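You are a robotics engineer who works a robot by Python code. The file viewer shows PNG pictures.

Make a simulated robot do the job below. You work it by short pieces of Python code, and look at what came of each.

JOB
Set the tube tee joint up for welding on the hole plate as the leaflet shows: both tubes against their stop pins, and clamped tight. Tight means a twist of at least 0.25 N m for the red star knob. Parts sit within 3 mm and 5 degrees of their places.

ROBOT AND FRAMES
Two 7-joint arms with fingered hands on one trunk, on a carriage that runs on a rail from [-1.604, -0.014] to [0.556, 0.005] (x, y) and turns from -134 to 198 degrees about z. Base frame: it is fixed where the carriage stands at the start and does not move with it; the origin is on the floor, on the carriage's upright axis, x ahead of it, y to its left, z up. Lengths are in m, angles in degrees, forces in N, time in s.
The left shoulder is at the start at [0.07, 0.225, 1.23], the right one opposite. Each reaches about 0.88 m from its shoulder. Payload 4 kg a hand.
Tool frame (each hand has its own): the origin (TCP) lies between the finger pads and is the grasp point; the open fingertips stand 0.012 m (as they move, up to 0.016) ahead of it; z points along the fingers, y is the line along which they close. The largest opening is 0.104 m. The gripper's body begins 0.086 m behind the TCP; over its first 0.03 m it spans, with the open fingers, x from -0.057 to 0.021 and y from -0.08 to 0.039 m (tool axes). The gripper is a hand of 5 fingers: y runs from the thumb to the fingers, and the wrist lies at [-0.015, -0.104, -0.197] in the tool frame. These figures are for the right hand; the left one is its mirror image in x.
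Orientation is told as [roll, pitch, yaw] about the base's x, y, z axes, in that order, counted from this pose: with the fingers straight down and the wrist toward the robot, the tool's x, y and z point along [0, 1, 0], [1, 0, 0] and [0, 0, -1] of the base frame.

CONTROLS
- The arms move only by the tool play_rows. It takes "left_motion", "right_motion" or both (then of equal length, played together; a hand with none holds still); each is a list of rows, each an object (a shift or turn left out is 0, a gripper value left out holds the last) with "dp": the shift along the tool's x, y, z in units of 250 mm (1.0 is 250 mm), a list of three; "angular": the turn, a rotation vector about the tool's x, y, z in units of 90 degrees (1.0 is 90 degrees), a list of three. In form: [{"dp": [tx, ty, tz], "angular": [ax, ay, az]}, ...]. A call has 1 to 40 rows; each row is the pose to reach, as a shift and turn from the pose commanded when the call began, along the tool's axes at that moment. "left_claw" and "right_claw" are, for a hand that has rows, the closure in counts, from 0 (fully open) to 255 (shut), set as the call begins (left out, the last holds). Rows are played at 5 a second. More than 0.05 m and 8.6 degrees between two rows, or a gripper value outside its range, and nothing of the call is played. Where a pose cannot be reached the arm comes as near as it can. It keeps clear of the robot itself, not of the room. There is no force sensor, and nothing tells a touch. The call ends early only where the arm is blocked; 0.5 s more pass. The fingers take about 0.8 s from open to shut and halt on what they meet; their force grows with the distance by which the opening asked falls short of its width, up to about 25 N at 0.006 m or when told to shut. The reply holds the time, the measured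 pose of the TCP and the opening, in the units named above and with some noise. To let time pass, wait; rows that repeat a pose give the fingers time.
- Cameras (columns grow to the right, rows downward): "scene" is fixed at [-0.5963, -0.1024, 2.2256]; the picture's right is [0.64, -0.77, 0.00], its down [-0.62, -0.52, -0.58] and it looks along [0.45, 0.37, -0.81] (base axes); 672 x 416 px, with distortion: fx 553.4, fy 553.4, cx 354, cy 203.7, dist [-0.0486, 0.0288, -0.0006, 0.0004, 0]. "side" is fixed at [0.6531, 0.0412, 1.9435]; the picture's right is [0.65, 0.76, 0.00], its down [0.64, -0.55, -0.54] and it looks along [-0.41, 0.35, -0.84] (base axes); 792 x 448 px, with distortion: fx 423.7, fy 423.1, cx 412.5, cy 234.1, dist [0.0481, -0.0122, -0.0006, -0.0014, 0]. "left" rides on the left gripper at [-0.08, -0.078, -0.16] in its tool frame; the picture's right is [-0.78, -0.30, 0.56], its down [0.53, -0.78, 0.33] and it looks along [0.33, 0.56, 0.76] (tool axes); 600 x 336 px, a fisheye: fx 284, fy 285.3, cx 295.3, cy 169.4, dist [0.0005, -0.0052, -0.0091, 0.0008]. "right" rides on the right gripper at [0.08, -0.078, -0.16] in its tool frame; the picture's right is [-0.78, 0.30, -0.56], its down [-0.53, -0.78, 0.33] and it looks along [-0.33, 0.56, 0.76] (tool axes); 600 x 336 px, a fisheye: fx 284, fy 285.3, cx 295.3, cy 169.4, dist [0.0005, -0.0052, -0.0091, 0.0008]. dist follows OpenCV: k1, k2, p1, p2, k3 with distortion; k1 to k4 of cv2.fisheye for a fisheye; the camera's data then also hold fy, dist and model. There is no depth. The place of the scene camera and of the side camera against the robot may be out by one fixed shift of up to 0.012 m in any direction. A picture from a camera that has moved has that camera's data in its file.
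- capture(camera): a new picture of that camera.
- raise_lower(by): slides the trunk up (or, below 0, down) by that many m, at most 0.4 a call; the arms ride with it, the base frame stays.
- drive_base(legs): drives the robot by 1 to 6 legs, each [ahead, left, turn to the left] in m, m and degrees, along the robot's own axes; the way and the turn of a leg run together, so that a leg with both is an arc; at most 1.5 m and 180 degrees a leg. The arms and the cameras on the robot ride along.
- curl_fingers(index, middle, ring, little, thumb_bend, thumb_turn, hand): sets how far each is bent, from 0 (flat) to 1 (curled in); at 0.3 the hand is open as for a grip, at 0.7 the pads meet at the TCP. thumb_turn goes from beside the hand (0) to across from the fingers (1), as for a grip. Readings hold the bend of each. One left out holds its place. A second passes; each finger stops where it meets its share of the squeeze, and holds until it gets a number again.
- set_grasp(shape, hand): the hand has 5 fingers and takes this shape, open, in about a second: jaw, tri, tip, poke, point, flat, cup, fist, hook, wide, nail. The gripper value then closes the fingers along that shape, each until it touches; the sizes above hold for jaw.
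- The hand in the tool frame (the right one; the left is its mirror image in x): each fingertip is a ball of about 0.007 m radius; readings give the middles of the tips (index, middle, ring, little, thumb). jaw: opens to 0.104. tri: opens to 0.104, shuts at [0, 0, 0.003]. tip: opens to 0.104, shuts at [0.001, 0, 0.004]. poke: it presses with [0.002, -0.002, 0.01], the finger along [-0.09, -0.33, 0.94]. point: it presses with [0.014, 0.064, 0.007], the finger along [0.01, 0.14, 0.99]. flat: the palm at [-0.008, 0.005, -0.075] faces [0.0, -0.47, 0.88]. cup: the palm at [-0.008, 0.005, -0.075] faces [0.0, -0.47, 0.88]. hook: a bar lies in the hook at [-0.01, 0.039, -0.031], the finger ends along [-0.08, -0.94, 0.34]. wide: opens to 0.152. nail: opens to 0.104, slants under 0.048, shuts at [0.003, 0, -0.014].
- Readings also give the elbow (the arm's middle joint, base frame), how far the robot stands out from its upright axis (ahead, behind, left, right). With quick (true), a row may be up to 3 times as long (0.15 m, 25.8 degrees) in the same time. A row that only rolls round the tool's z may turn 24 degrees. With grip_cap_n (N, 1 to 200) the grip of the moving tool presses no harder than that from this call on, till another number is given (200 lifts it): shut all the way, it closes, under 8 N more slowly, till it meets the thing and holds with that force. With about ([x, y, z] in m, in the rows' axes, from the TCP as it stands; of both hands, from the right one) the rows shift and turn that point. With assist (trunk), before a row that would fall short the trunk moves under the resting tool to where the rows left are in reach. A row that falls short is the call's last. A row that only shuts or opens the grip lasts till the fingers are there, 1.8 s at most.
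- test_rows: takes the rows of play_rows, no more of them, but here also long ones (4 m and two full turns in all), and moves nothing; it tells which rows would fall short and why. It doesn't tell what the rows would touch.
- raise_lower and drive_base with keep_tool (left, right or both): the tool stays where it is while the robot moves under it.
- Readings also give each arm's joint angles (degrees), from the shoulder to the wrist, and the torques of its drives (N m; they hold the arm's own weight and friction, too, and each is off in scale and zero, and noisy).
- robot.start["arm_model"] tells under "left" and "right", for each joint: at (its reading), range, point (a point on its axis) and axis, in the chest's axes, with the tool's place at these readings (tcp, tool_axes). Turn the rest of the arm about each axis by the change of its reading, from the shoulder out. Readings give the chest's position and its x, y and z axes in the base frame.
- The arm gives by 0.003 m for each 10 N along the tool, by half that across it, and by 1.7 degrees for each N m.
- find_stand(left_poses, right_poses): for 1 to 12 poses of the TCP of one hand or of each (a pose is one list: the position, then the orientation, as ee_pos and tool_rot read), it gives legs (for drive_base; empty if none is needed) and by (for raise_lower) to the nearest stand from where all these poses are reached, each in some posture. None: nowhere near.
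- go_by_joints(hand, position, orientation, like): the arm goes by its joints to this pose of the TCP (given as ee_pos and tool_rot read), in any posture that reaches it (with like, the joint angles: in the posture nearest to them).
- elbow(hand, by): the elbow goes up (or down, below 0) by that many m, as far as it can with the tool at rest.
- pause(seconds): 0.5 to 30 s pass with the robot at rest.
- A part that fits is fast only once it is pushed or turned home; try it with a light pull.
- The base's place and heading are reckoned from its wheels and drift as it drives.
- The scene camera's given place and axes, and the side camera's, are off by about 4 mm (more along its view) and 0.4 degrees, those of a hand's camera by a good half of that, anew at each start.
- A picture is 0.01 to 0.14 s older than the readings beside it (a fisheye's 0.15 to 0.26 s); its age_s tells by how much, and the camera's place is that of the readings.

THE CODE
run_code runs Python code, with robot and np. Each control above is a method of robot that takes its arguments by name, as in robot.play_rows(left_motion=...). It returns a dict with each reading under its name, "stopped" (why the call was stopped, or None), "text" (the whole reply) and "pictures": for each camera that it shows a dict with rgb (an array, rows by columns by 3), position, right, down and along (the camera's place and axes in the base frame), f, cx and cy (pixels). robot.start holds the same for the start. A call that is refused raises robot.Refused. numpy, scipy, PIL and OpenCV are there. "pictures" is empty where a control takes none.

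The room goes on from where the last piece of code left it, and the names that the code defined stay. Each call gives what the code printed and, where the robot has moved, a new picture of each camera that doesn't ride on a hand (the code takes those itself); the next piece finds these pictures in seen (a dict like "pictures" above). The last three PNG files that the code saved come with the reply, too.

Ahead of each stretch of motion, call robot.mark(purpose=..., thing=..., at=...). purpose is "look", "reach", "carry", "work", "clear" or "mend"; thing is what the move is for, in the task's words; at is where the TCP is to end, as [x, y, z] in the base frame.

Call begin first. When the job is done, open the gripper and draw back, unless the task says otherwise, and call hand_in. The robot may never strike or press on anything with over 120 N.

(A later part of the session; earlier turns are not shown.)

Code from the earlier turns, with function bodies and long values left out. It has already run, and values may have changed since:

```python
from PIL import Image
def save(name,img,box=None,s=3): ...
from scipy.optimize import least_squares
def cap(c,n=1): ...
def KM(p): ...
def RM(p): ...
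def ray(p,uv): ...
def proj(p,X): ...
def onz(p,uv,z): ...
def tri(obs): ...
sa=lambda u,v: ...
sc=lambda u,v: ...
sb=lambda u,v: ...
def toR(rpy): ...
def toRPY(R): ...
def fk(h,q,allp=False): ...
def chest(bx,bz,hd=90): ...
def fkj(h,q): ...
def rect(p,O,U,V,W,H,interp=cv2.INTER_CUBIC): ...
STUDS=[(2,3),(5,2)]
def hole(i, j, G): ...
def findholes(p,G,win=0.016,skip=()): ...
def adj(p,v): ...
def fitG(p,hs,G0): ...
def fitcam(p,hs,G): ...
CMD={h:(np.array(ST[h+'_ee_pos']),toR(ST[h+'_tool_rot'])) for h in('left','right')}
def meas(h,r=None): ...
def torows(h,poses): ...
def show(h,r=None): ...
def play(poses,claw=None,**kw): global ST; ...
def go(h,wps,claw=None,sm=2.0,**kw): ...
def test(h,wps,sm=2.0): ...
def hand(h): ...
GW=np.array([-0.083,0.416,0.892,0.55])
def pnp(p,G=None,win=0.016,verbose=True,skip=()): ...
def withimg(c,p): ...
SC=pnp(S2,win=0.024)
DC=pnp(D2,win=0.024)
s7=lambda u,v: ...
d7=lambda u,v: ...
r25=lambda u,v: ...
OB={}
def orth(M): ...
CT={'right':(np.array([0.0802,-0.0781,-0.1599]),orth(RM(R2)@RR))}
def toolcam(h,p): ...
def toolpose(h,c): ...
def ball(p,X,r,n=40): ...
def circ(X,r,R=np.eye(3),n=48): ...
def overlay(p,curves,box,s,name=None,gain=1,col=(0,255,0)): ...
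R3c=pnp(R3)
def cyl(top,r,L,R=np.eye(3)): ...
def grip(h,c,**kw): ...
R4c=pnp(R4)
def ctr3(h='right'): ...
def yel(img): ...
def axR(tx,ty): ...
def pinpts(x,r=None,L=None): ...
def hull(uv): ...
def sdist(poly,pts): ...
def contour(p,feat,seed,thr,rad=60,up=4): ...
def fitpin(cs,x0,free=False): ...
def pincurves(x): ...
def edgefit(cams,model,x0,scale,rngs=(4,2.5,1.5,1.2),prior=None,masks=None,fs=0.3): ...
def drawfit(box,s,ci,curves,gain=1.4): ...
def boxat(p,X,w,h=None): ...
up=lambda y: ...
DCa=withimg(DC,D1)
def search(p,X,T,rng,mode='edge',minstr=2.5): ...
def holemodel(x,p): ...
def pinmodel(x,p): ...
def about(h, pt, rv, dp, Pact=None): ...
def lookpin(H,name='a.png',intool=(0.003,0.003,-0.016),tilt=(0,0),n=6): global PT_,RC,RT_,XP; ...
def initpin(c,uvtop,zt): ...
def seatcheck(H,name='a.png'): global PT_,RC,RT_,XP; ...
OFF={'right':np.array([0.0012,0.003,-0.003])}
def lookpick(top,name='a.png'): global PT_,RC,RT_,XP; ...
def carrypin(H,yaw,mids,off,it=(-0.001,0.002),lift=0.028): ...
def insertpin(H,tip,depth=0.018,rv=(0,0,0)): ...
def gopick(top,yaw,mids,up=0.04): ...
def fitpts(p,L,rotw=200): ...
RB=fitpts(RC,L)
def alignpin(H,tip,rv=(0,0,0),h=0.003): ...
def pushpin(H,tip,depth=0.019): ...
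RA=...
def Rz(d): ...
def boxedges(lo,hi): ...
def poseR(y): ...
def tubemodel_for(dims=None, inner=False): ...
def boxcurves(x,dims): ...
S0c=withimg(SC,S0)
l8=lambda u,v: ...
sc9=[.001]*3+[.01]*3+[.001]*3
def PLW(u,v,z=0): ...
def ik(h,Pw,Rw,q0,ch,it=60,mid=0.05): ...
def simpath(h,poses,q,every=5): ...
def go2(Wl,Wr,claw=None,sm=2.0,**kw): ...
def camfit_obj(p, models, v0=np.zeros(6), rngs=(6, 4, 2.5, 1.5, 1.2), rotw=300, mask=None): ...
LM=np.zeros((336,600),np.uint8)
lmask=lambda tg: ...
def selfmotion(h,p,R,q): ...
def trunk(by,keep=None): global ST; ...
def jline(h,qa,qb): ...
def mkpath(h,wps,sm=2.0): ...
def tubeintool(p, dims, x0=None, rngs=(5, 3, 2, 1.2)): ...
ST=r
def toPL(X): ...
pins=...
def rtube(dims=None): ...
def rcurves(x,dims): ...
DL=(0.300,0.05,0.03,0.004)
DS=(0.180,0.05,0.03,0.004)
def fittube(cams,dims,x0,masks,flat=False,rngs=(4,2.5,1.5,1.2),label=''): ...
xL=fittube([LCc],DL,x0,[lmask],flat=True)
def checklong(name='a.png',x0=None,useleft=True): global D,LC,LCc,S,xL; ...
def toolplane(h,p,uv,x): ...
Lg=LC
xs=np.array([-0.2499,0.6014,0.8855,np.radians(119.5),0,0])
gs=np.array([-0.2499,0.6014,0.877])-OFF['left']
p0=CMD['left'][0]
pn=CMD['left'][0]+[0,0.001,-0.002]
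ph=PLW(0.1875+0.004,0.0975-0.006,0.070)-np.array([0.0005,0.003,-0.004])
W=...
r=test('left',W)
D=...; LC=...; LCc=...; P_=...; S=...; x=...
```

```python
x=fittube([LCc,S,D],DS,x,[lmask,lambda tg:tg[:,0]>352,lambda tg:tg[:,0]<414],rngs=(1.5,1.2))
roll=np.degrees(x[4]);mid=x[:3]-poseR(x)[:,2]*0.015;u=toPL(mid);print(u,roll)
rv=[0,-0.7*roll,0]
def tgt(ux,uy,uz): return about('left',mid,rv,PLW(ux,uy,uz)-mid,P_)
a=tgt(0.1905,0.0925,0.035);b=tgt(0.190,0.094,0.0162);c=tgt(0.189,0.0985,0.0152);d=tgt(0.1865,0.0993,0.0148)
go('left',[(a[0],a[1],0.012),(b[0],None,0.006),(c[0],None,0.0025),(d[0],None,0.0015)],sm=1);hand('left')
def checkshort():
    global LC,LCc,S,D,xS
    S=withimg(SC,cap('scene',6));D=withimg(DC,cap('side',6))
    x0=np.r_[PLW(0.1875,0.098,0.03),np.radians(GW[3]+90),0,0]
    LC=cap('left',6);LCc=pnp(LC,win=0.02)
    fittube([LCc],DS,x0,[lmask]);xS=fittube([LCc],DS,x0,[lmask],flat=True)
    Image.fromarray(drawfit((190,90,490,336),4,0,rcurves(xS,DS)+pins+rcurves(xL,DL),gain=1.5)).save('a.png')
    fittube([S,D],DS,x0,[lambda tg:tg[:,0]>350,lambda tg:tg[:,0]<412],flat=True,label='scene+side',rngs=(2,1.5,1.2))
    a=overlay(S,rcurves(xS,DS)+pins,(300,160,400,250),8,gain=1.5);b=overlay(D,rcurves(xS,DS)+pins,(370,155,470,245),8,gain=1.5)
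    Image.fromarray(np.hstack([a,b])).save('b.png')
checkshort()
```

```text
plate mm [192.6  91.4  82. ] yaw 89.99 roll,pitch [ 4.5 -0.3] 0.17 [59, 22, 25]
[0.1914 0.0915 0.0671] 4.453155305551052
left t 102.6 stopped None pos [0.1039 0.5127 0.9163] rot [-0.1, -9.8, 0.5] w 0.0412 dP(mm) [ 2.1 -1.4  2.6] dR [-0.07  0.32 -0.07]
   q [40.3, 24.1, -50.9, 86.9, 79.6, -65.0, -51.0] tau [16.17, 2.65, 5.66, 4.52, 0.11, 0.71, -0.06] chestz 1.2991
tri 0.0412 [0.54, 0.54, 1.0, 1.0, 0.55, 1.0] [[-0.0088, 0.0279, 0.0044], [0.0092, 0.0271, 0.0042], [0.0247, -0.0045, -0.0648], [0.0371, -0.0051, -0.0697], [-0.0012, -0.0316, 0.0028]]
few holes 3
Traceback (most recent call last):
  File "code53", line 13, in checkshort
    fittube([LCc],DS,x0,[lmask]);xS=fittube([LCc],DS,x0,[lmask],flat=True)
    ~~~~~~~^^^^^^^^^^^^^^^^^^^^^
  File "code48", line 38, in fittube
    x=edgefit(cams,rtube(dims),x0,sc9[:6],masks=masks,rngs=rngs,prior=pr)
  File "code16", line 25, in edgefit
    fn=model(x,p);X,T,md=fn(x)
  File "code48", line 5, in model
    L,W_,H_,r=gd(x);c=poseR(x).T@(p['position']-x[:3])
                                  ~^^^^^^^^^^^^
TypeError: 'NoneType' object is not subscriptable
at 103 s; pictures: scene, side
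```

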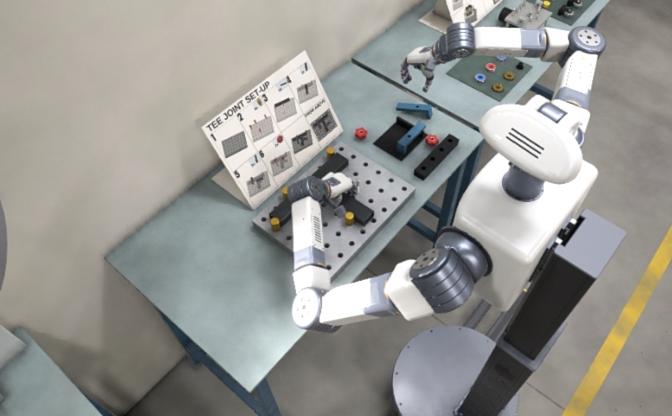

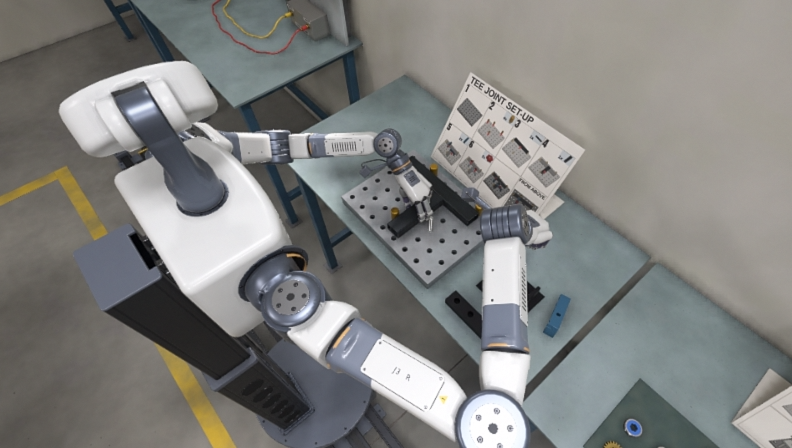

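```python
RMASK=LM[:,::-1].copy();RMASK=np.roll(RMASK,-8,1);RMASK[:,-8:]=RMASK[:,-9:-8]
rmask=lambda tg:RMASK[np.clip(tg[:,1].astype(int),0,335),np.clip(tg[:,0].astype(int),0,599)]==0
COVER=set([(0,4),(2,5),(6,5),(3,1)]+STUDS+[(i,4) for i in range(7)]+[(4,j) for j in range(4)])
def pnp2(p,v0,mask,rotw=30,verbose=True,cover=None):
    cover=COVER if cover is None else cover
    v=np.r_[v0,0,0,0] if len(v0)==3 else np.array(v0);A=np.linspace(0,2*np.pi,20,endpoint=False)
    keys=[(i,j) for i in range(8) for j in range(6) if (i,j) not in cover]
    for rg in (4,2.5,1.5,1.2):
        q=adj(p,v);dat=[];used=[]
        for k in keys:
            c=hole(*k,GW);uv=proj(q,c)
            if not(8<uv[0]<592 and 8<uv[1]<328) or np.hypot(uv[0]-295,uv[1]-169)>285 or (c-q['position'])@q['along']<0: continue
            X=circ(c,0.0082,n=21)[:20];T=np.c_[-np.sin(A),np.cos(A),0*A]
            tg,n,ok,st=search(q,X,T,rg,minstr=12);ok&=mask(tg)
            if ok.sum()<12: continue
            d=((tg-proj(q,X))*n).sum(1)[ok];sh=np.linalg.lstsq(np.c_[n[ok],np.ones(ok.sum())],d,rcond=None)[0]
            if np.median(abs(d-np.c_[n[ok],np.ones(ok.sum())]@sh))>0.45 or abs(sh[2])>0.8: continue
            dat.append((X[ok],tg[ok],n[ok]));used.append(k)
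        if len(dat)<3: print('few holes',used);return None
        X,tg,n=[np.vstack([d[i] for d in dat]) for i in range(3)]
        s=least_squares(lambda w:np.r_[((proj(adj(p,w),X)-tg)*n).sum(1),w[3:]*rotw],v,loss='cauchy',f_scale=0.3*max(1,rg/1.5));v=s.x
    if verbose: print('pnp2',used,(v[:3]*1000).round(1),np.degrees(v[3:]).round(2),np.median(abs(s.fun)).round(2))
    q=adj(p,v);q['v']=v;q['used']=used;return q
def checkshort():
    global LC,LCc,S,D,xS
    S=withimg(SC,cap('scene',6));D=withimg(DC,cap('side',6))
    x0=np.r_[PLW(0.1875,0.098,0.03),np.radians(GW[3]+90),0,0]
    LC=cap('left',6);LCc=pnp2(LC,[0.0028,0.0058,-0.0034,-0.002,0.007,-0.002],lmask)
    fittube([LCc],DS,x0,[lmask]);xS=fittube([LCc],DS,x0,[lmask],flat=True)
    Image.fromarray(drawfit((190,40,590,336),3.4,0,rcurves(xS,DS)+pins+rcurves(xL,DL)+[circ(hole(*k,GW),0.0082) for k in LCc['used']],gain=1.3)).save('a.png')
    fittube([S,D],DS,x0,[lambda tg:tg[:,0]>350,lambda tg:tg[:,0]<412],flat=True,label='scene+side',rngs=(2,1.5,1.2))
    a=overlay(S,rcurves(xS,DS)+pins,(300,160,400,250),8,gain=1.5);b=overlay(D,rcurves(xS,DS)+pins,(370,155,470,245),8,gain=1.5)
    Image.fromarray(np.hstack([a,b])).save('b.png')
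checkshort()
```

```text
pnp2 [(2, 0), (2, 1), (3, 0), (5, 0), (5, 1), (6, 0), (6, 1), (6, 2), (7, 0), (7, 1), (7, 2)] [ 3.1  5.  -6. ] [-0.33  0.25 -0.15] 0.08
 plate mm [188.4  97.4  31.1] yaw 91.16 roll,pitch [5.4 0. ] 0.18 [54]
 plate mm [187.3  97.3  30. ] yaw 91.08 roll,pitch [0. 0.] 0.18 [57]
scene+side plate mm [185.5  98.   30. ] yaw 91.18 roll,pitch [-0.  0.] 0.18 [21, 21]
at 103 s; pictures: a.png, b.png
```

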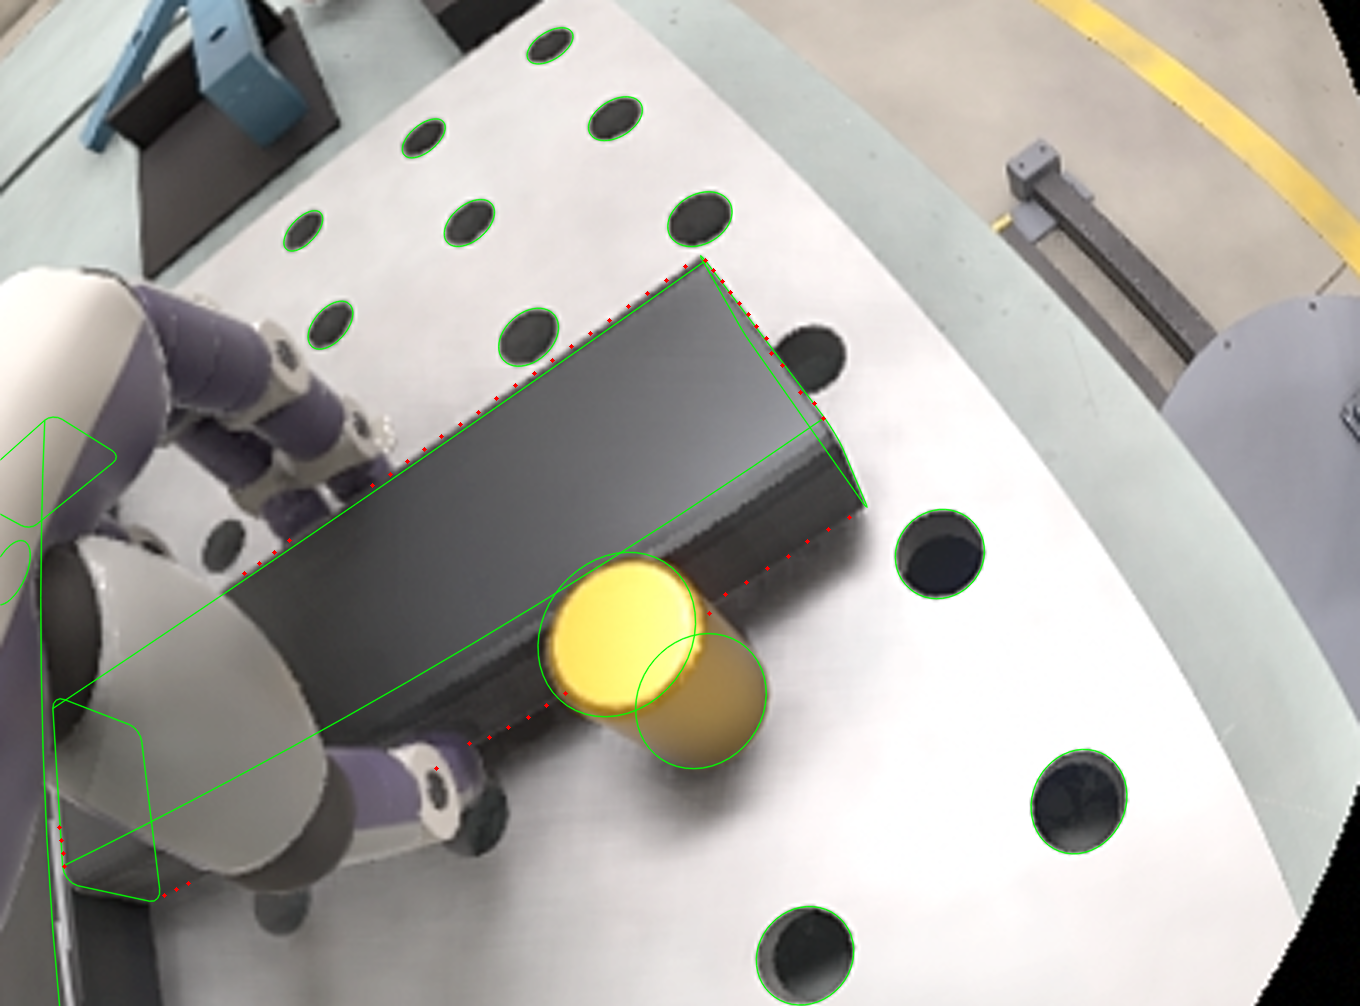

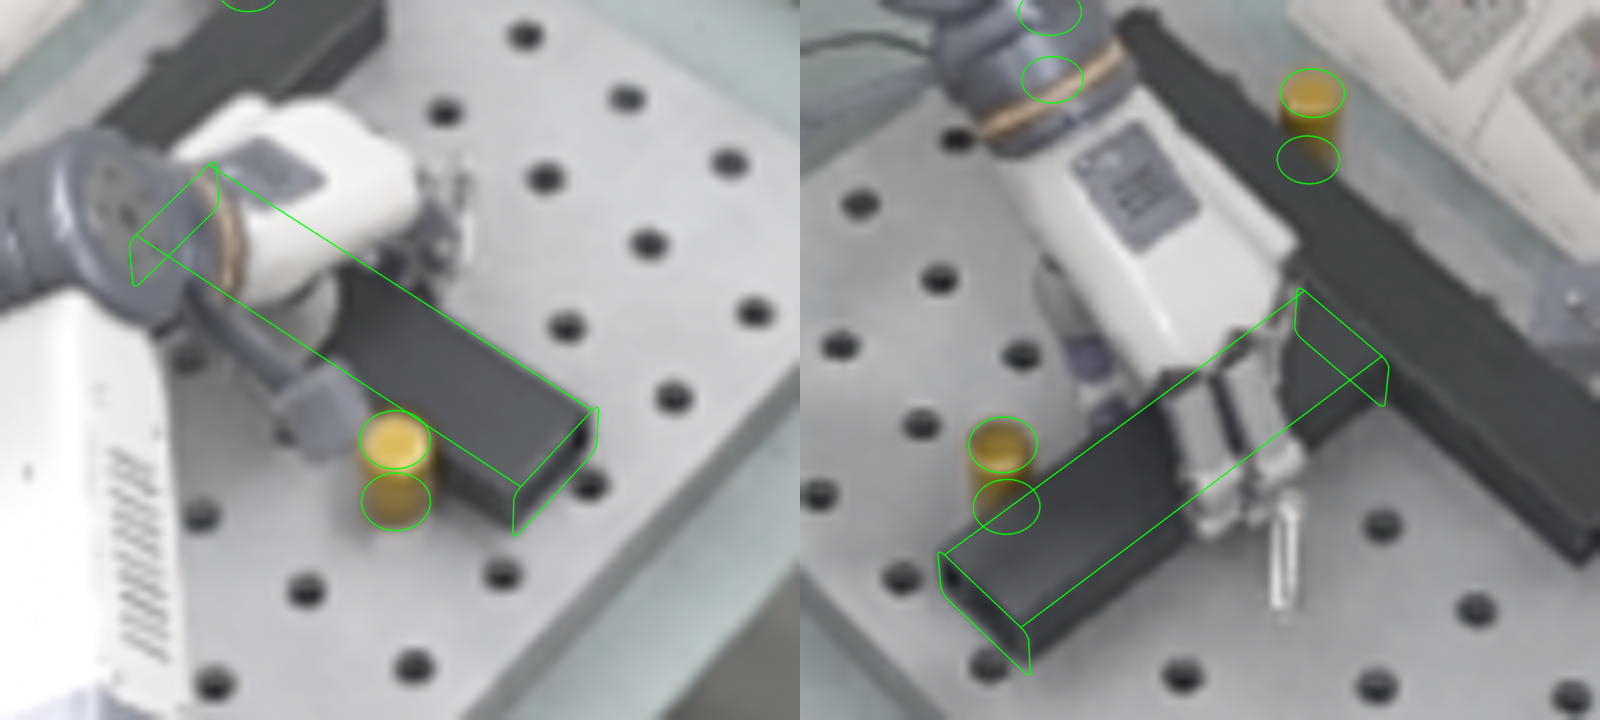

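```python
fittube([LCc,S,D],DS,xS,[lmask,lambda tg:tg[:,0]>352,lambda tg:tg[:,0]<414],rngs=(1.5,1.2))
p0=CMD['left'][0];e=toRPY(CMD['left'][1])
go('left',[(p0+[0.0026,0.0005,0.0008],e+[0,0,-0.6],0.0015,1)],sm=1);hand('left')
checkshort()
fittube([LCc,S,D],DS,xS,[lmask,lambda tg:tg[:,0]>352,lambda tg:tg[:,0]<414],rngs=(1.5,1.2))
```

```text
plate mm [186.7  97.6  30.6] yaw 90.32 roll,pitch [0.  0.8] 0.16 [51, 20, 24]
left t 103.5 stopped None pos [0.1042 0.5129 0.9163] rot [-0.1, -9.6, 0.1] w 0.0412 dP(mm) [-0.2 -1.7  1.8] dR [-0.07  0.52  0.13]
   q [40.6, 23.9, -51.1, 86.5, 79.7, -65.4, -51.3] tau [16.99, 0.07, 5.15, 6.24, 0.46, 1.01, 0.0] chestz 1.2987
tri 0.0412 [0.54, 0.54, 1.0, 1.0, 0.55, 1.0] [[-0.0088, 0.0279, 0.0044], [0.0092, 0.0271, 0.0042], [0.0247, -0.0045, -0.0648], [0.0371, -0.0051, -0.0697], [-0.0012, -0.0316, 0.0028]]
pnp2 [(2, 0), (2, 1), (3, 0), (5, 0), (5, 1), (6, 0), (6, 1), (6, 2), (7, 0), (7, 1), (7, 2)] [ 2.1  5.6 -5.8] [-0.24  0.14 -0.15] 0.08
 plate mm [186.9  97.5  30. ] yaw 90.61 roll,pitch [0.4 0.3] 0.07 [55]
 plate mm [186.7  97.4  30. ] yaw 90.95 roll,pitch [-0.  0.] 0.09 [55]
scene+side plate mm [185.6  98.1  30. ] yaw 91.07 roll,pitch [-0.  0.] 0.19 [21, 20]
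 plate mm [186.6  97.6  30.4] yaw 90.36 roll,pitch [0.5 0.6] 0.11 [52, 20, 23]
at 104 s; pictures: scene, side, a.png, b.png
```

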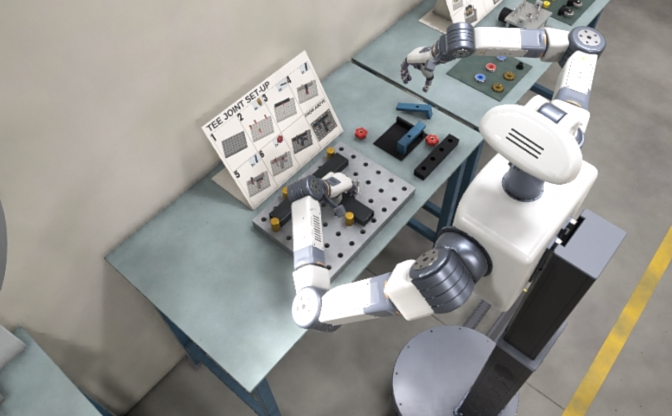

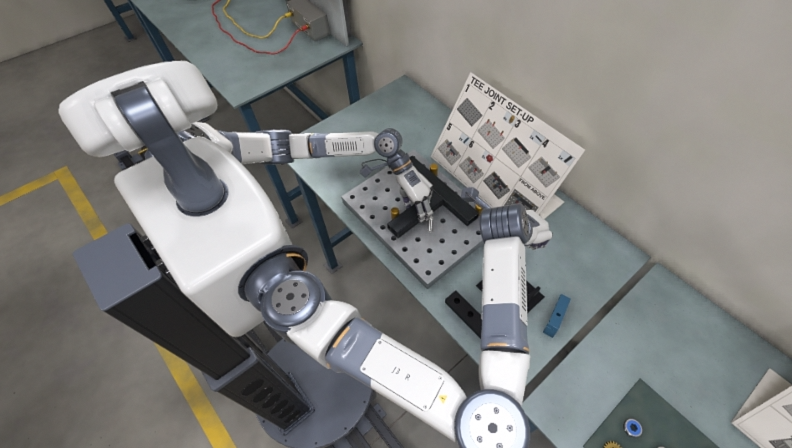

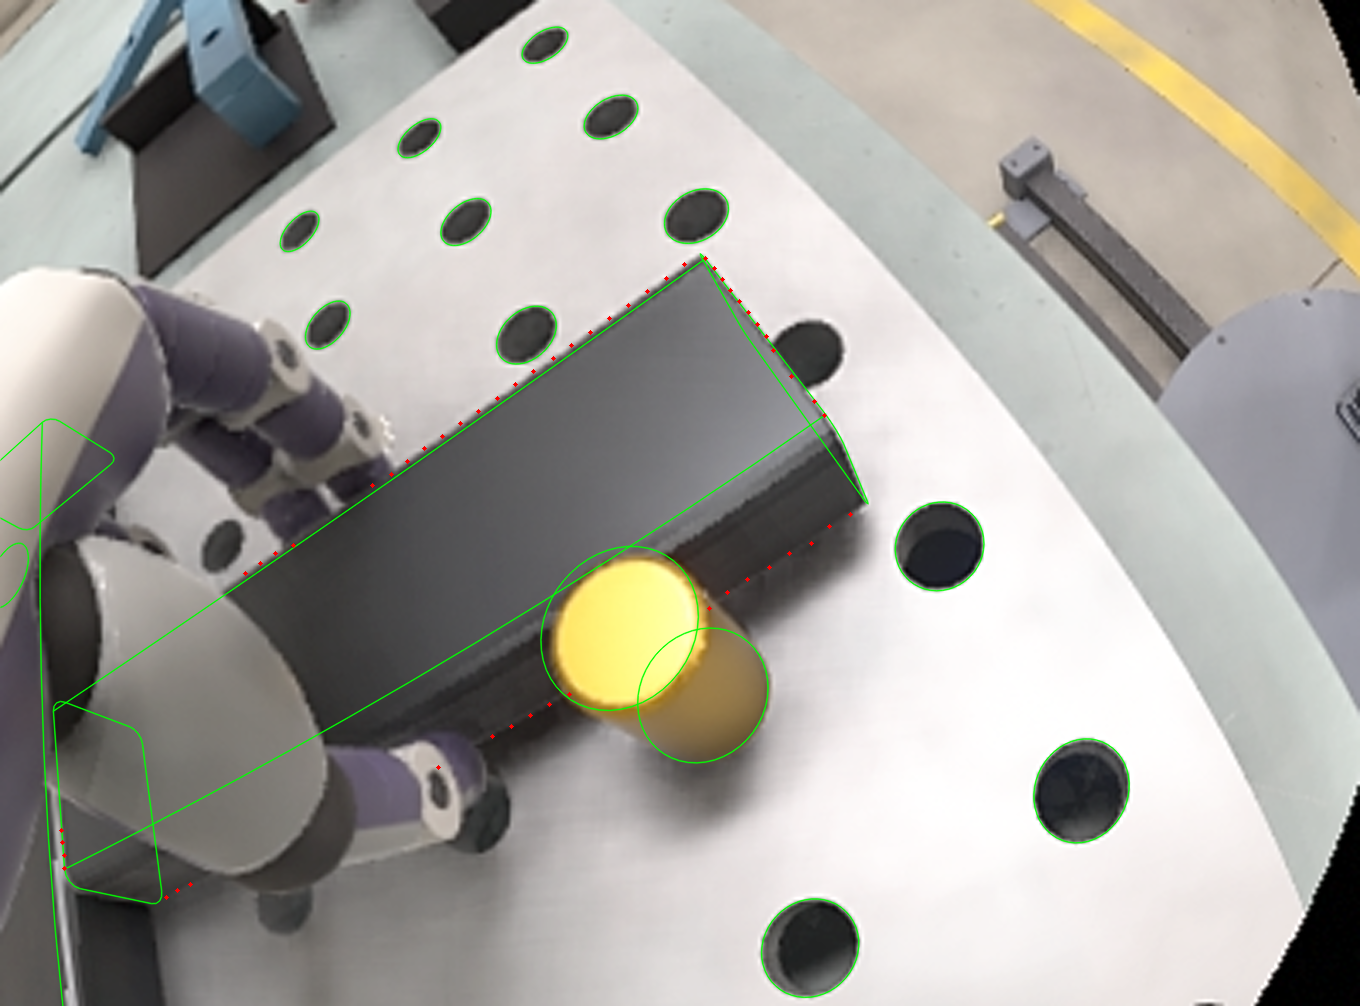

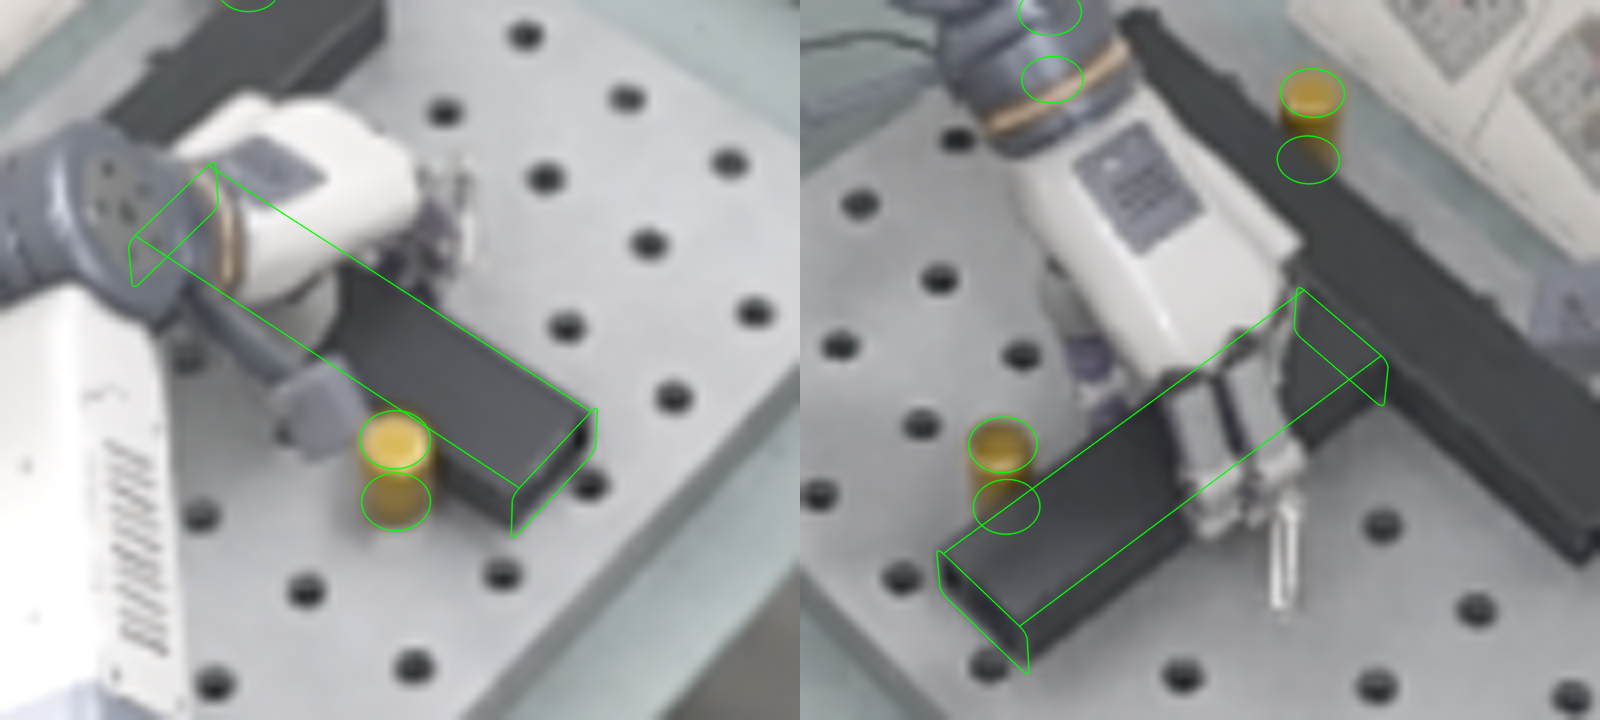

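```python
robot.mark(purpose="clear",thing="short tube",at=CMD['left'][0].tolist())
grip('left',110)
checkshort()
# clamp model: origin = hole centre on top face, +x toward nose
def clampgeo(d):
    Ln,Lh,W_,Tb,Hh,Th=d
    return [((-Lh,-W_/2,-Tb),(Ln,W_/2,0)),((-Lh,-W_/2,-Tb-Hh),(-Lh+Th,W_/2,-Tb))]
def clampedges(d):
    Ln,Lh,W_,Tb,Hh,Th=d
    pr=np.array([[-Lh,0],[Ln,0],[Ln,-Tb],[-Lh+Th,-Tb],[-Lh+Th,-Tb-Hh],[-Lh,-Tb-Hh]]);E=[]
    nn=[np.array([-(pr[(i+1)%6]-pr[i])[1],0,(pr[(i+1)%6]-pr[i])[0]]) for i in range(6)]
    for i in range(6):
        a,b=pr[i],pr[(i+1)%6]
        for s in(-1,1): E.append((np.array([a[0],s*W_/2,a[1]]),np.array([b[0],s*W_/2,b[1]]),nn[i],np.array([0,s,0.])))
        E.append((np.array([a[0],-W_/2,a[1]]),np.array([a[0],W_/2,a[1]]),nn[i],nn[i-1]))
    return E
def hitsbox(P,c,lo,hi):
    d=c-P
    with np.errstate(divide='ignore',invalid='ignore'):
        t1=(np.array(lo)+2e-4-P)/d;t2=(np.array(hi)-2e-4-P)/d
    tn=np.minimum(t1,t2).max(1);tf=np.maximum(t1,t2).min(1);return (tf>np.maximum(tn,0))&(tn<1)
HR=0.0058
def clampmodel(dims=None,hole_=True):
    def model(x,p):
        gd=lambda y:dims if dims is not None else y[6:12]
        c=poseR(x).T@(p['position']-x[:3]);sel=[]
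        for k,(a,b,n0,n1) in enumerate(clampedges(gd(x))):
            m=(a+b)/2
            if (c-m)@n0>0 or (c-m)@n1>0:
                if not((c-m)@n0>0)^((c-m)@n1>0) and p['model']!='fisheye': continue
                npx=np.linalg.norm(proj(p,poseR(x)@a+x[:3])-proj(p,poseR(x)@b+x[:3]));n=int(np.clip(npx/3,1,36));t=(np.arange(n)+1)/(n+1)
                Pp=a+t[:,None]*(b-a);vis=~np.any([hitsbox(Pp,c,*B) for B in clampgeo(gd(x))],axis=0)
                if vis.any(): sel.append((k,t[vis]))
        A=np.linspace(0,2*np.pi,20 if p['model']=='fisheye' else 8,endpoint=False)
        def fn(y):
            E=clampedges(gd(y));X=[];T=[]
            for k,t in sel:
                a,b=E[k][:2];X.append(a+t[:,None]*(b-a));T.append(np.tile((b-a)/np.linalg.norm(b-a),(len(t),1)))
            if hole_:
                hr=y[12] if len(y)>12 else HR
                X.append(np.c_[hr*np.cos(A),hr*np.sin(A),0*A]);T.append(np.c_[-np.sin(A),np.cos(A),0*A])
            R=poseR(y);X=np.vstack(X);return X@R.T+y[:3],np.vstack(T)@R.T,['edge']*len(X)
        return fn
    return model
def clampcurves(x,d):
    R=poseR(x);t=np.linspace(0,1,8)[:,None]
    return [(a+t*(b-a))@R.T+x[:3] for a,b,_,_ in clampedges(d)]+[circ(x[:3],HR,R)]
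d0=[0.075,0.045,0.03,0.015,0.03,0.015]
x=edgefit([R3c,R4c,RB,DCa,S0c],clampmodel(),np.r_[OB['cl1'],0.01,0,0,d0,0.006],[.001]*3+[.01]*3+[.001]*7,masks=[rmask,rmask,rmask,None,None],rngs=(4,3,2,1.5,1.2));print(x,np.degrees(x[3:6]),edgefit.med,edgefit.n);C1=x
a=drawfit((200,50,380,170),7,1,clampcurves(x,x[6:12]),gain=1.3)
t=onz(DCa,[d7(853,1117),d7(913,1146)],0.870).mean(0)-OB['cl2'];print(t,np.degrees(np.arctan2(t[1],t[0])))
x=edgefit([RB,RA,DCa,S0c],clampmodel(C1[6:12]),np.r_[OB['cl2'],np.arctan2(t[1],t[0]),0,np.radians(16)],sc9[:6],masks=[rmask,rmask,None,None],rngs=(4,3,2,1.5,1.2));print(x,np.degrees(x[3:6]),edgefit.med,edgefit.n);C2=x
b=drawfit((140,35,320,185),7,1,clampcurves(x,C1[6:12]),gain=1.3)
Image.fromarray(a).save('b.png');Image.fromarray(b).save('c.png')
```

```text
left t 104.9 stopped None pos [0.1047 0.5155 0.9144] rot [0.0, -9.9, 0.0] w 0.0596 dP(mm) [ 0.3  0.9 -0.1] dR [0.03 0.22 0.05]
   q [40.5, 23.7, -51.0, 86.1, 79.8, -65.2, -51.8] tau [14.71, 1.01, 4.01, 5.31, 0.61, 0.45, -0.01] chestz 1.2993
tri 0.0596 [0.47, 0.47, 0.96, 0.97, 0.47, 1.0] [[-0.0095, 0.0373, 0.0047], [0.0087, 0.0371, 0.0037], [0.0245, -0.0071, -0.0571], [0.037, -0.0069, -0.0632], [0.0004, -0.0383, 0.0029]]
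pnp2 [(2, 0), (2, 1), (3, 0), (5, 0), (5, 1), (6, 0), (6, 1), (6, 2), (7, 0), (7, 1), (7, 2)] [ 2.5  4.7 -5.8] [-0.19  0.29 -0.11] 0.08
 plate mm [188.6  97.7  30.5] yaw 90.44 roll,pitch [7.1 0.6] 0.18 [56]
 plate mm [186.8  97.6  30. ] yaw 90.35 roll,pitch [0. 0.] 0.36 [54]
scene+side plate mm [186.6  97.8  30. ] yaw 90.86 roll,pitch [-0. -0.] 0.07 [22, 21]
[ 0.4405  0.5312  0.902   0.012  -0.0029 -0.0018  0.075   0.0445  0.0278  0.0116  0.029   0.0133  0.0059] [ 0.6892 -0.1678 -0.1038] 0.17072109696690346 [105, 115, 161, 34, 33]
[-0.0204  0.0668 -0.0188] 107.02473244391471
[0.577  0.5976 0.8885 1.8753 0.0082 0.2753] [107.4472   0.4684  15.7731] 0.37073636070660765 [142, 190, 36, 29]
at 105 s; pictures: scene, side, a.png, b.png, c.png
```

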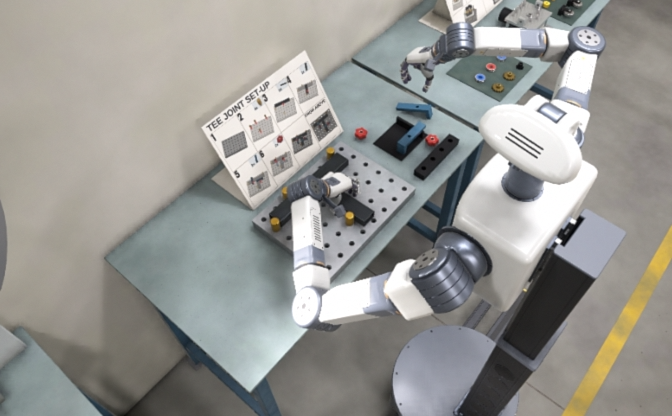

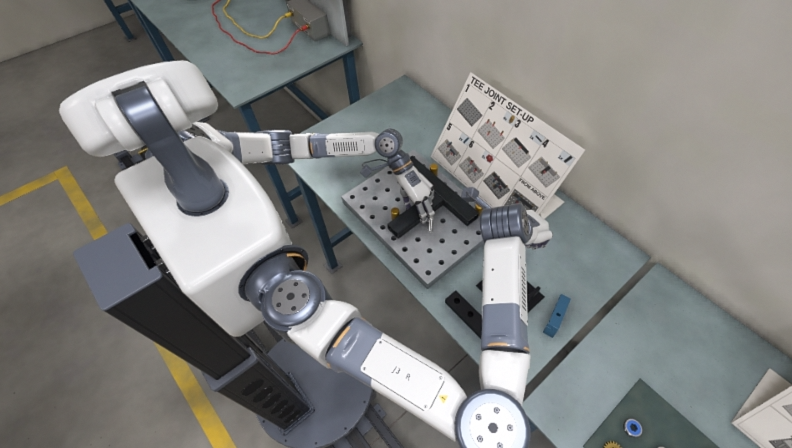

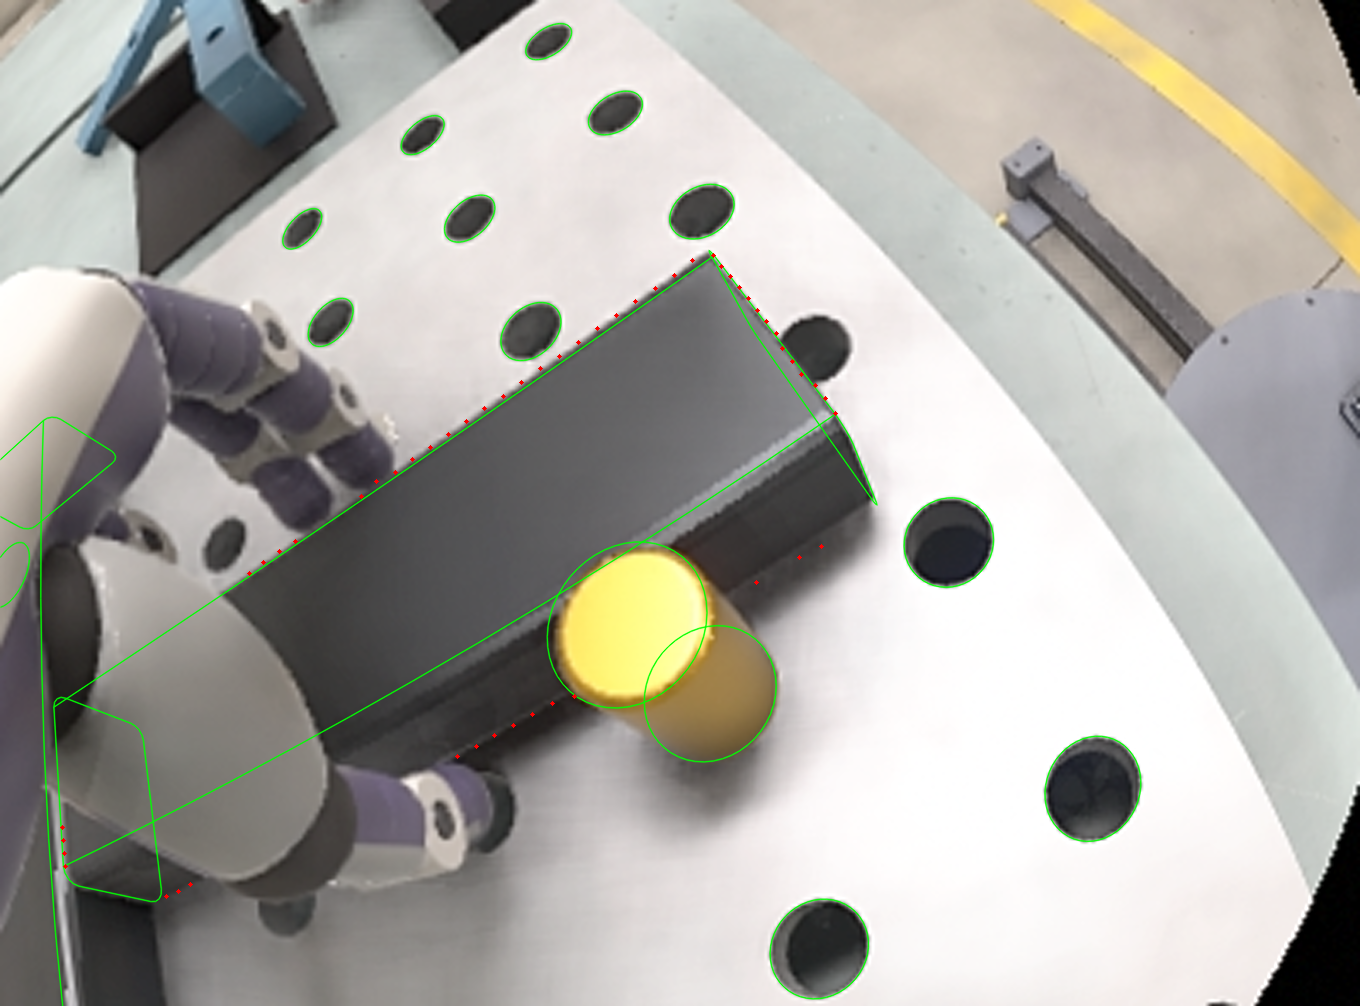

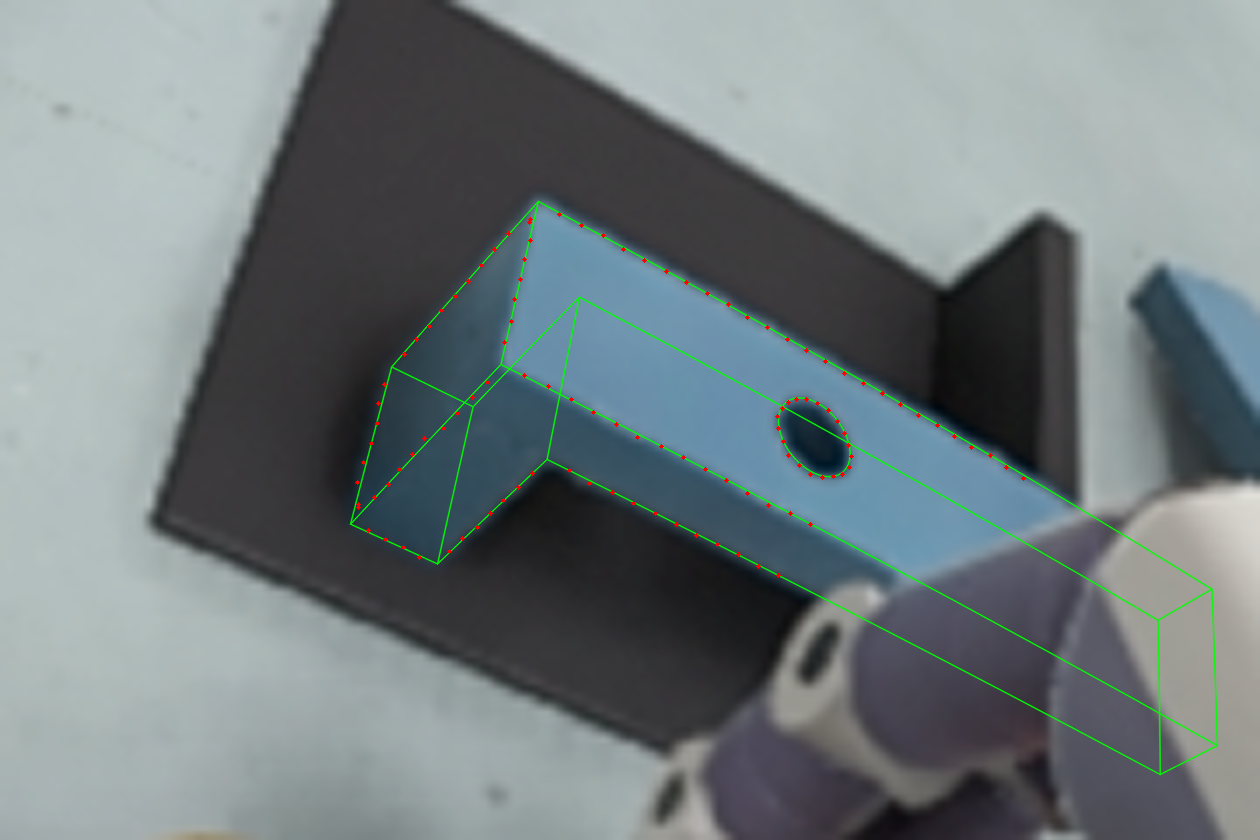

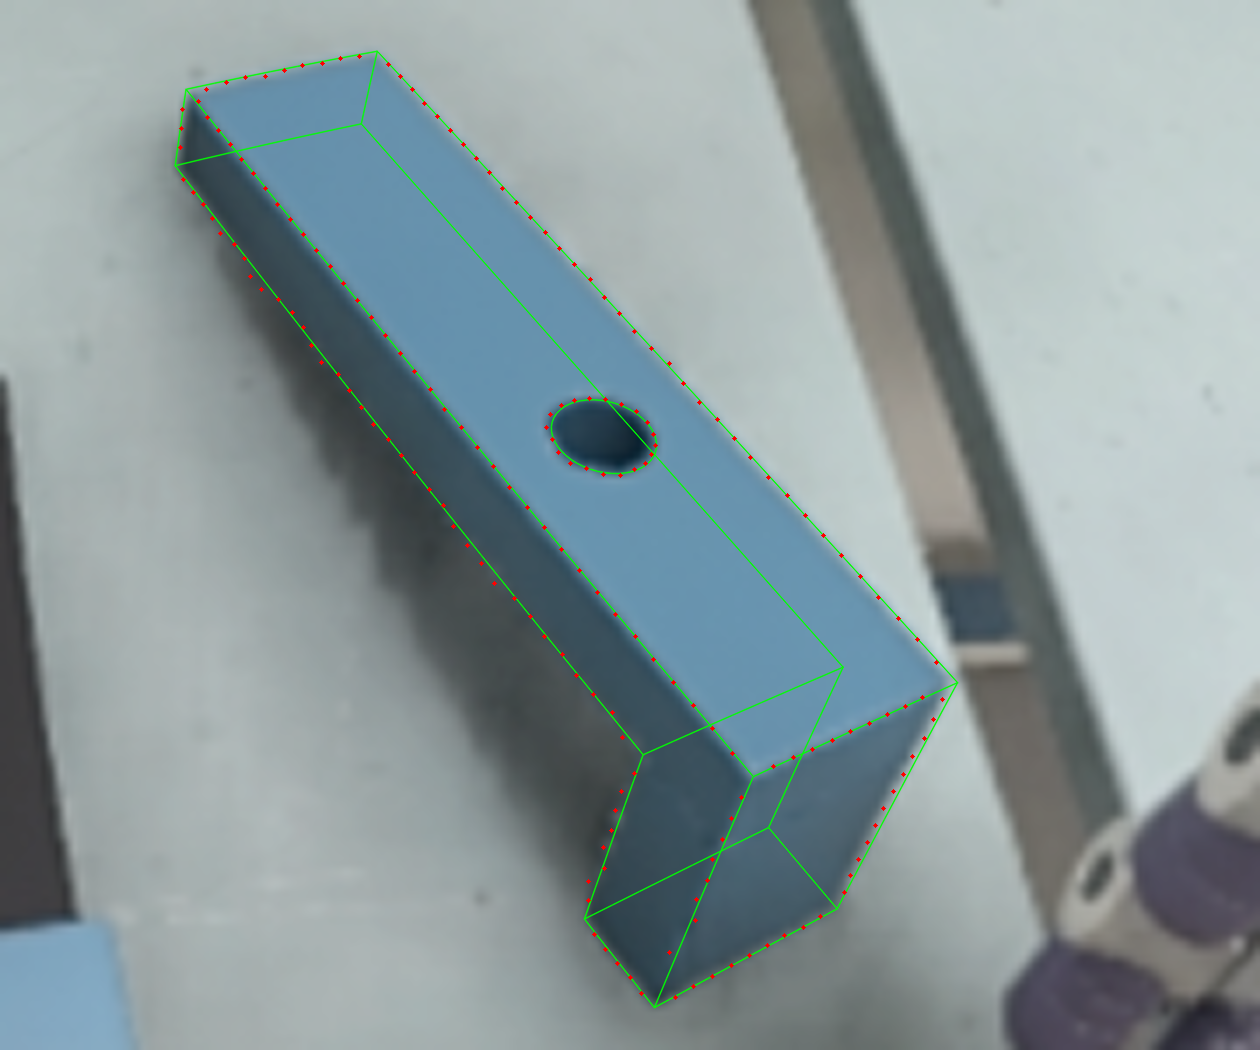

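```python
DCl=(0.075,0.045,0.028,0.012,0.030,0.014);HR=0.0059
SA=hole(2,3,GW);SB=hole(5,2,GW)
def search_post(h,p,rpy,ch,flip=True,n=25):
    best=None;rng=np.random.default_rng(1)
    for k in range(n):
        q0=np.array([rng.uniform(20,120),rng.uniform(0,70),rng.uniform(-130,-40),rng.uniform(50,120),rng.uniform(-160,-60) if flip else rng.uniform(0,120),rng.uniform(30,100)*(1 if flip else -1),rng.uniform(-150,150)])
        q,e,m,pts=ik(h,p,toR(rpy),q0,ch,it=40,mid=0.05)
        if e<0.001 and (q[5]>0)==flip and q[1]<90 and (best is None or m>best[1]): best=(q.round(),round(m),pts[3].round(2))
    return best
for bz in (1.22,1.30):
    c_=chest(0.099,bz,89.4);print('z',bz)
    for nm,p,rpy in (('A180',SA+[0,0,0.045],[0,0,180.5]),('A180 lean',SA+[0,0,0.045],[0,10,180.5]),('A0',SA+[0,0,0.045],[0,0,0.5]),('A0 lean',SA+[0,0,0.045],[0,12,0.5]),('B-90',SB+[0,0,0.045],[0,0,-89.5]),('B90',SB+[0,0,0.045],[0,0,90.5]),('C1-90',C1[:3],[0,0,-89.3]),('C2',C2[:3],[0,0,17.4])):
        print(' ',nm,search_post('right',p,rpy,c_,True,10),search_post('right',p,rpy,c_,False,10))
```

```text
z 1.22
  A180 (array([ 84.,  12., -95.,  71., -70.,  52., 138.]), 34, array([0.38, 0.4 , 1.18])) (array([ 79.,  12., -87.,  71., 102., -57., -40.]), 35, array([0.38, 0.4 , 1.15]))
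  A180 lean (array([ 86.,   7., -96.,  67., -76.,  60., 144.]), 28, array([0.35, 0.41, 1.19])) (array([ 84.,   7., -94.,  67., 102., -61., -35.]), 30, array([0.35, 0.41, 1.19]))
  A0 None None
  A0 lean (array([  86.,  -13.,  -98.,   51., -100.,  105.,  -27.]), 10, array([0.23, 0.39, 1.19])) (array([  88.,  -14., -102.,   51.,   84., -102.,  153.]), 9, array([0.23, 0.39, 1.2 ]))
  B-90 (array([  89.,   11., -105.,   61.,  -56.,  101.,   48.]), 14, array([0.37, 0.4 , 1.21])) (array([  88.,   11., -103.,   61.,  123., -102., -131.]), 13, array([0.37, 0.4 , 1.2 ]))
  B90 (array([  86.,   32., -101.,  116., -137.,   78.,  -89.]), 27, array([0.49, 0.36, 1.19])) (array([  91.,   31., -106.,  116.,   45.,  -75.,   94.]), 28, array([0.49, 0.37, 1.22]))
  C1-90 (array([  89.,   37., -113.,   61.,  -66.,  104.,   20.]), 11, array([0.52, 0.35, 1.21])) (array([  81.,   39.,  -96.,   61.,  103., -111., -157.]), 4, array([0.52, 0.34, 1.17]))
  C2 (array([  81.,   56., -100.,   81., -130.,   81.,  -73.]), 34, array([0.6 , 0.27, 1.18])) (array([  84.,   55., -105.,   81.,   52.,  -79.,  109.]), 36, array([0.6 , 0.27, 1.19]))
z 1.3
  A180 (array([ 71.,  10., -88.,  65., -80.,  52., 134.]), 33, array([0.37, 0.39, 1.19])) (array([ 72.,  10., -89.,  65., 101., -52., -46.]), 33, array([0.37, 0.39, 1.19]))
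  A180 lean (array([ 73.,   5., -88.,  61., -89.,  60., 141.]), 28, array([0.34, 0.39, 1.2 ])) (array([ 78.,   5., -97.,  61., 100., -55., -40.]), 28, array([0.34, 0.4 , 1.22]))
  A0 None None
  A0 lean (array([  73.,  -15.,  -91.,   44., -116.,  102.,  -31.]), 8, array([0.22, 0.38, 1.21])) (array([  74.,  -15.,  -92.,   44.,   65., -102.,  149.]), 8, array([0.22, 0.38, 1.21]))
  B-90 (array([  80.,    8., -105.,   55.,  -62.,   98.,   44.]), 17, array([0.36, 0.4 , 1.24])) (array([  75.,    9.,  -94.,   55.,  108., -103., -134.]), 12, array([0.36, 0.39, 1.21]))
  B90 (array([  75.,   31., -103.,  110., -148.,   74.,  -87.]), 16, array([0.49, 0.36, 1.22])) (array([  74.,   31., -101.,  110.,   32.,  -75.,   91.]), 34, array([0.49, 0.35, 1.21]))
  C1-90 (array([  79.,   33., -111.,   52.,  -70.,   99.,   16.]), 16, array([0.5 , 0.36, 1.24])) (array([  72.,   34.,  -94.,   52.,   98., -105., -163.]), 9, array([0.5 , 0.34, 1.21]))
  C2 (array([  73.,   51., -101.,   74., -133.,   73.,  -69.]), 31, array([0.58, 0.28, 1.23])) (array([  75.,   51., -104.,   74.,   49.,  -72.,  112.]), 43, array([0.58, 0.29, 1.23]))
at 105 s; pictures: none, as the robot has not moved
```

```python
ch=chest(0.099,ST['chest position'][2],89.4)
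qn=np.array(ST['right_joint angles']);print(qn,CMD['right'][0])
def flipq(q): return np.array([*q[:4],q[4]+180,-q[5],q[6]+180])
def jtrace(h,qa,qb):
    return np.array([ch[1]@fk(h,qa+(qb-qa)*t)[0]+ch[0] for t in np.linspace(0,1,7)]).round(2)
for p,y in (([0.443,0.531,1.0],90.7),([0.443,0.531,0.98],90.7),([0.577,0.598,1.0],17.4),([0.5,0.52,1.0],100),([0.55,0.50,1.0],100),([0.55,0.55,1.0],90)):
    q,e,m,pts=ik('right',p,toR([0,0,y]),flipq(qn),ch,it=40,mid=0.0)
    print(p,y,q.round(),round(e,4),round(m),jline('right',qn,q));print(jtrace('right',qn,q).tolist())
```

```text
[  94.1   75.4  -87.2  119.4 -112.3   69.  -132.5] [0.43  0.52  1.141]
[0.443, 0.531, 1.0] 90.7 [ 80.  73. -96. 113.  51. -50.  54.] 0.0 31 (0.201, 1.0, 116, 1.0)
[[0.43, 0.52, 1.14], [0.31, 0.5, 1.16], [0.26, 0.53, 1.23], [0.3, 0.59, 1.26], [0.38, 0.64, 1.21], [0.43, 0.61, 1.1], [0.44, 0.53, 1.0]]
[0.443, 0.531, 0.98] 90.7 [ 78.  72. -97. 112.  48. -48.  56.] 0.0 32 (0.193, 0.98, 114, 0.98)
[[0.43, 0.52, 1.14], [0.31, 0.5, 1.16], [0.26, 0.53, 1.22], [0.3, 0.59, 1.25], [0.37, 0.63, 1.19], [0.43, 0.61, 1.08], [0.44, 0.53, 0.98]]
[0.577, 0.598, 1.0] 17.4 [ 81.  57. -94.  83.  50. -86. 104.] 0.0 29 (0.246, 1.0, 122, 1.0)
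[[0.43, 0.52, 1.14], [0.3, 0.55, 1.19], [0.3, 0.62, 1.28], [0.4, 0.71, 1.3], [0.51, 0.73, 1.21], [0.57, 0.69, 1.09], [0.58, 0.6, 1.0]]
[0.5, 0.52, 1.0] 100 [ 80.  81. -97. 108.  67. -40.  27.] 0.0 36 (0.177, 1.0, 116, 0.986)
[[0.43, 0.52, 1.14], [0.32, 0.5, 1.16], [0.28, 0.53, 1.23], [0.34, 0.59, 1.26], [0.43, 0.64, 1.21], [0.5, 0.61, 1.1], [0.5, 0.52, 1.0]]
[0.55, 0.5, 1.0] 100 [ 80.  87. -98. 105.  76. -37.  14.] 0.0 39 (0.162, 1.0, 117, 0.98)
[[0.43, 0.52, 1.14], [0.33, 0.49, 1.16], [0.3, 0.53, 1.23], [0.37, 0.59, 1.26], [0.48, 0.63, 1.21], [0.55, 0.59, 1.09], [0.55, 0.5, 1.0]]
[0.55, 0.55, 1.0] 90 [ 80.  78. -96.  99.  67. -41.  31.] 0.0 45 (0.173, 1.0, 116, 0.989)
[[0.43, 0.52, 1.14], [0.32, 0.51, 1.16], [0.3, 0.55, 1.23], [0.36, 0.62, 1.27], [0.47, 0.66, 1.21], [0.54, 0.63, 1.1], [0.55, 0.55, 1.0]]
at 105 s; pictures: none, as the robot has not moved
```

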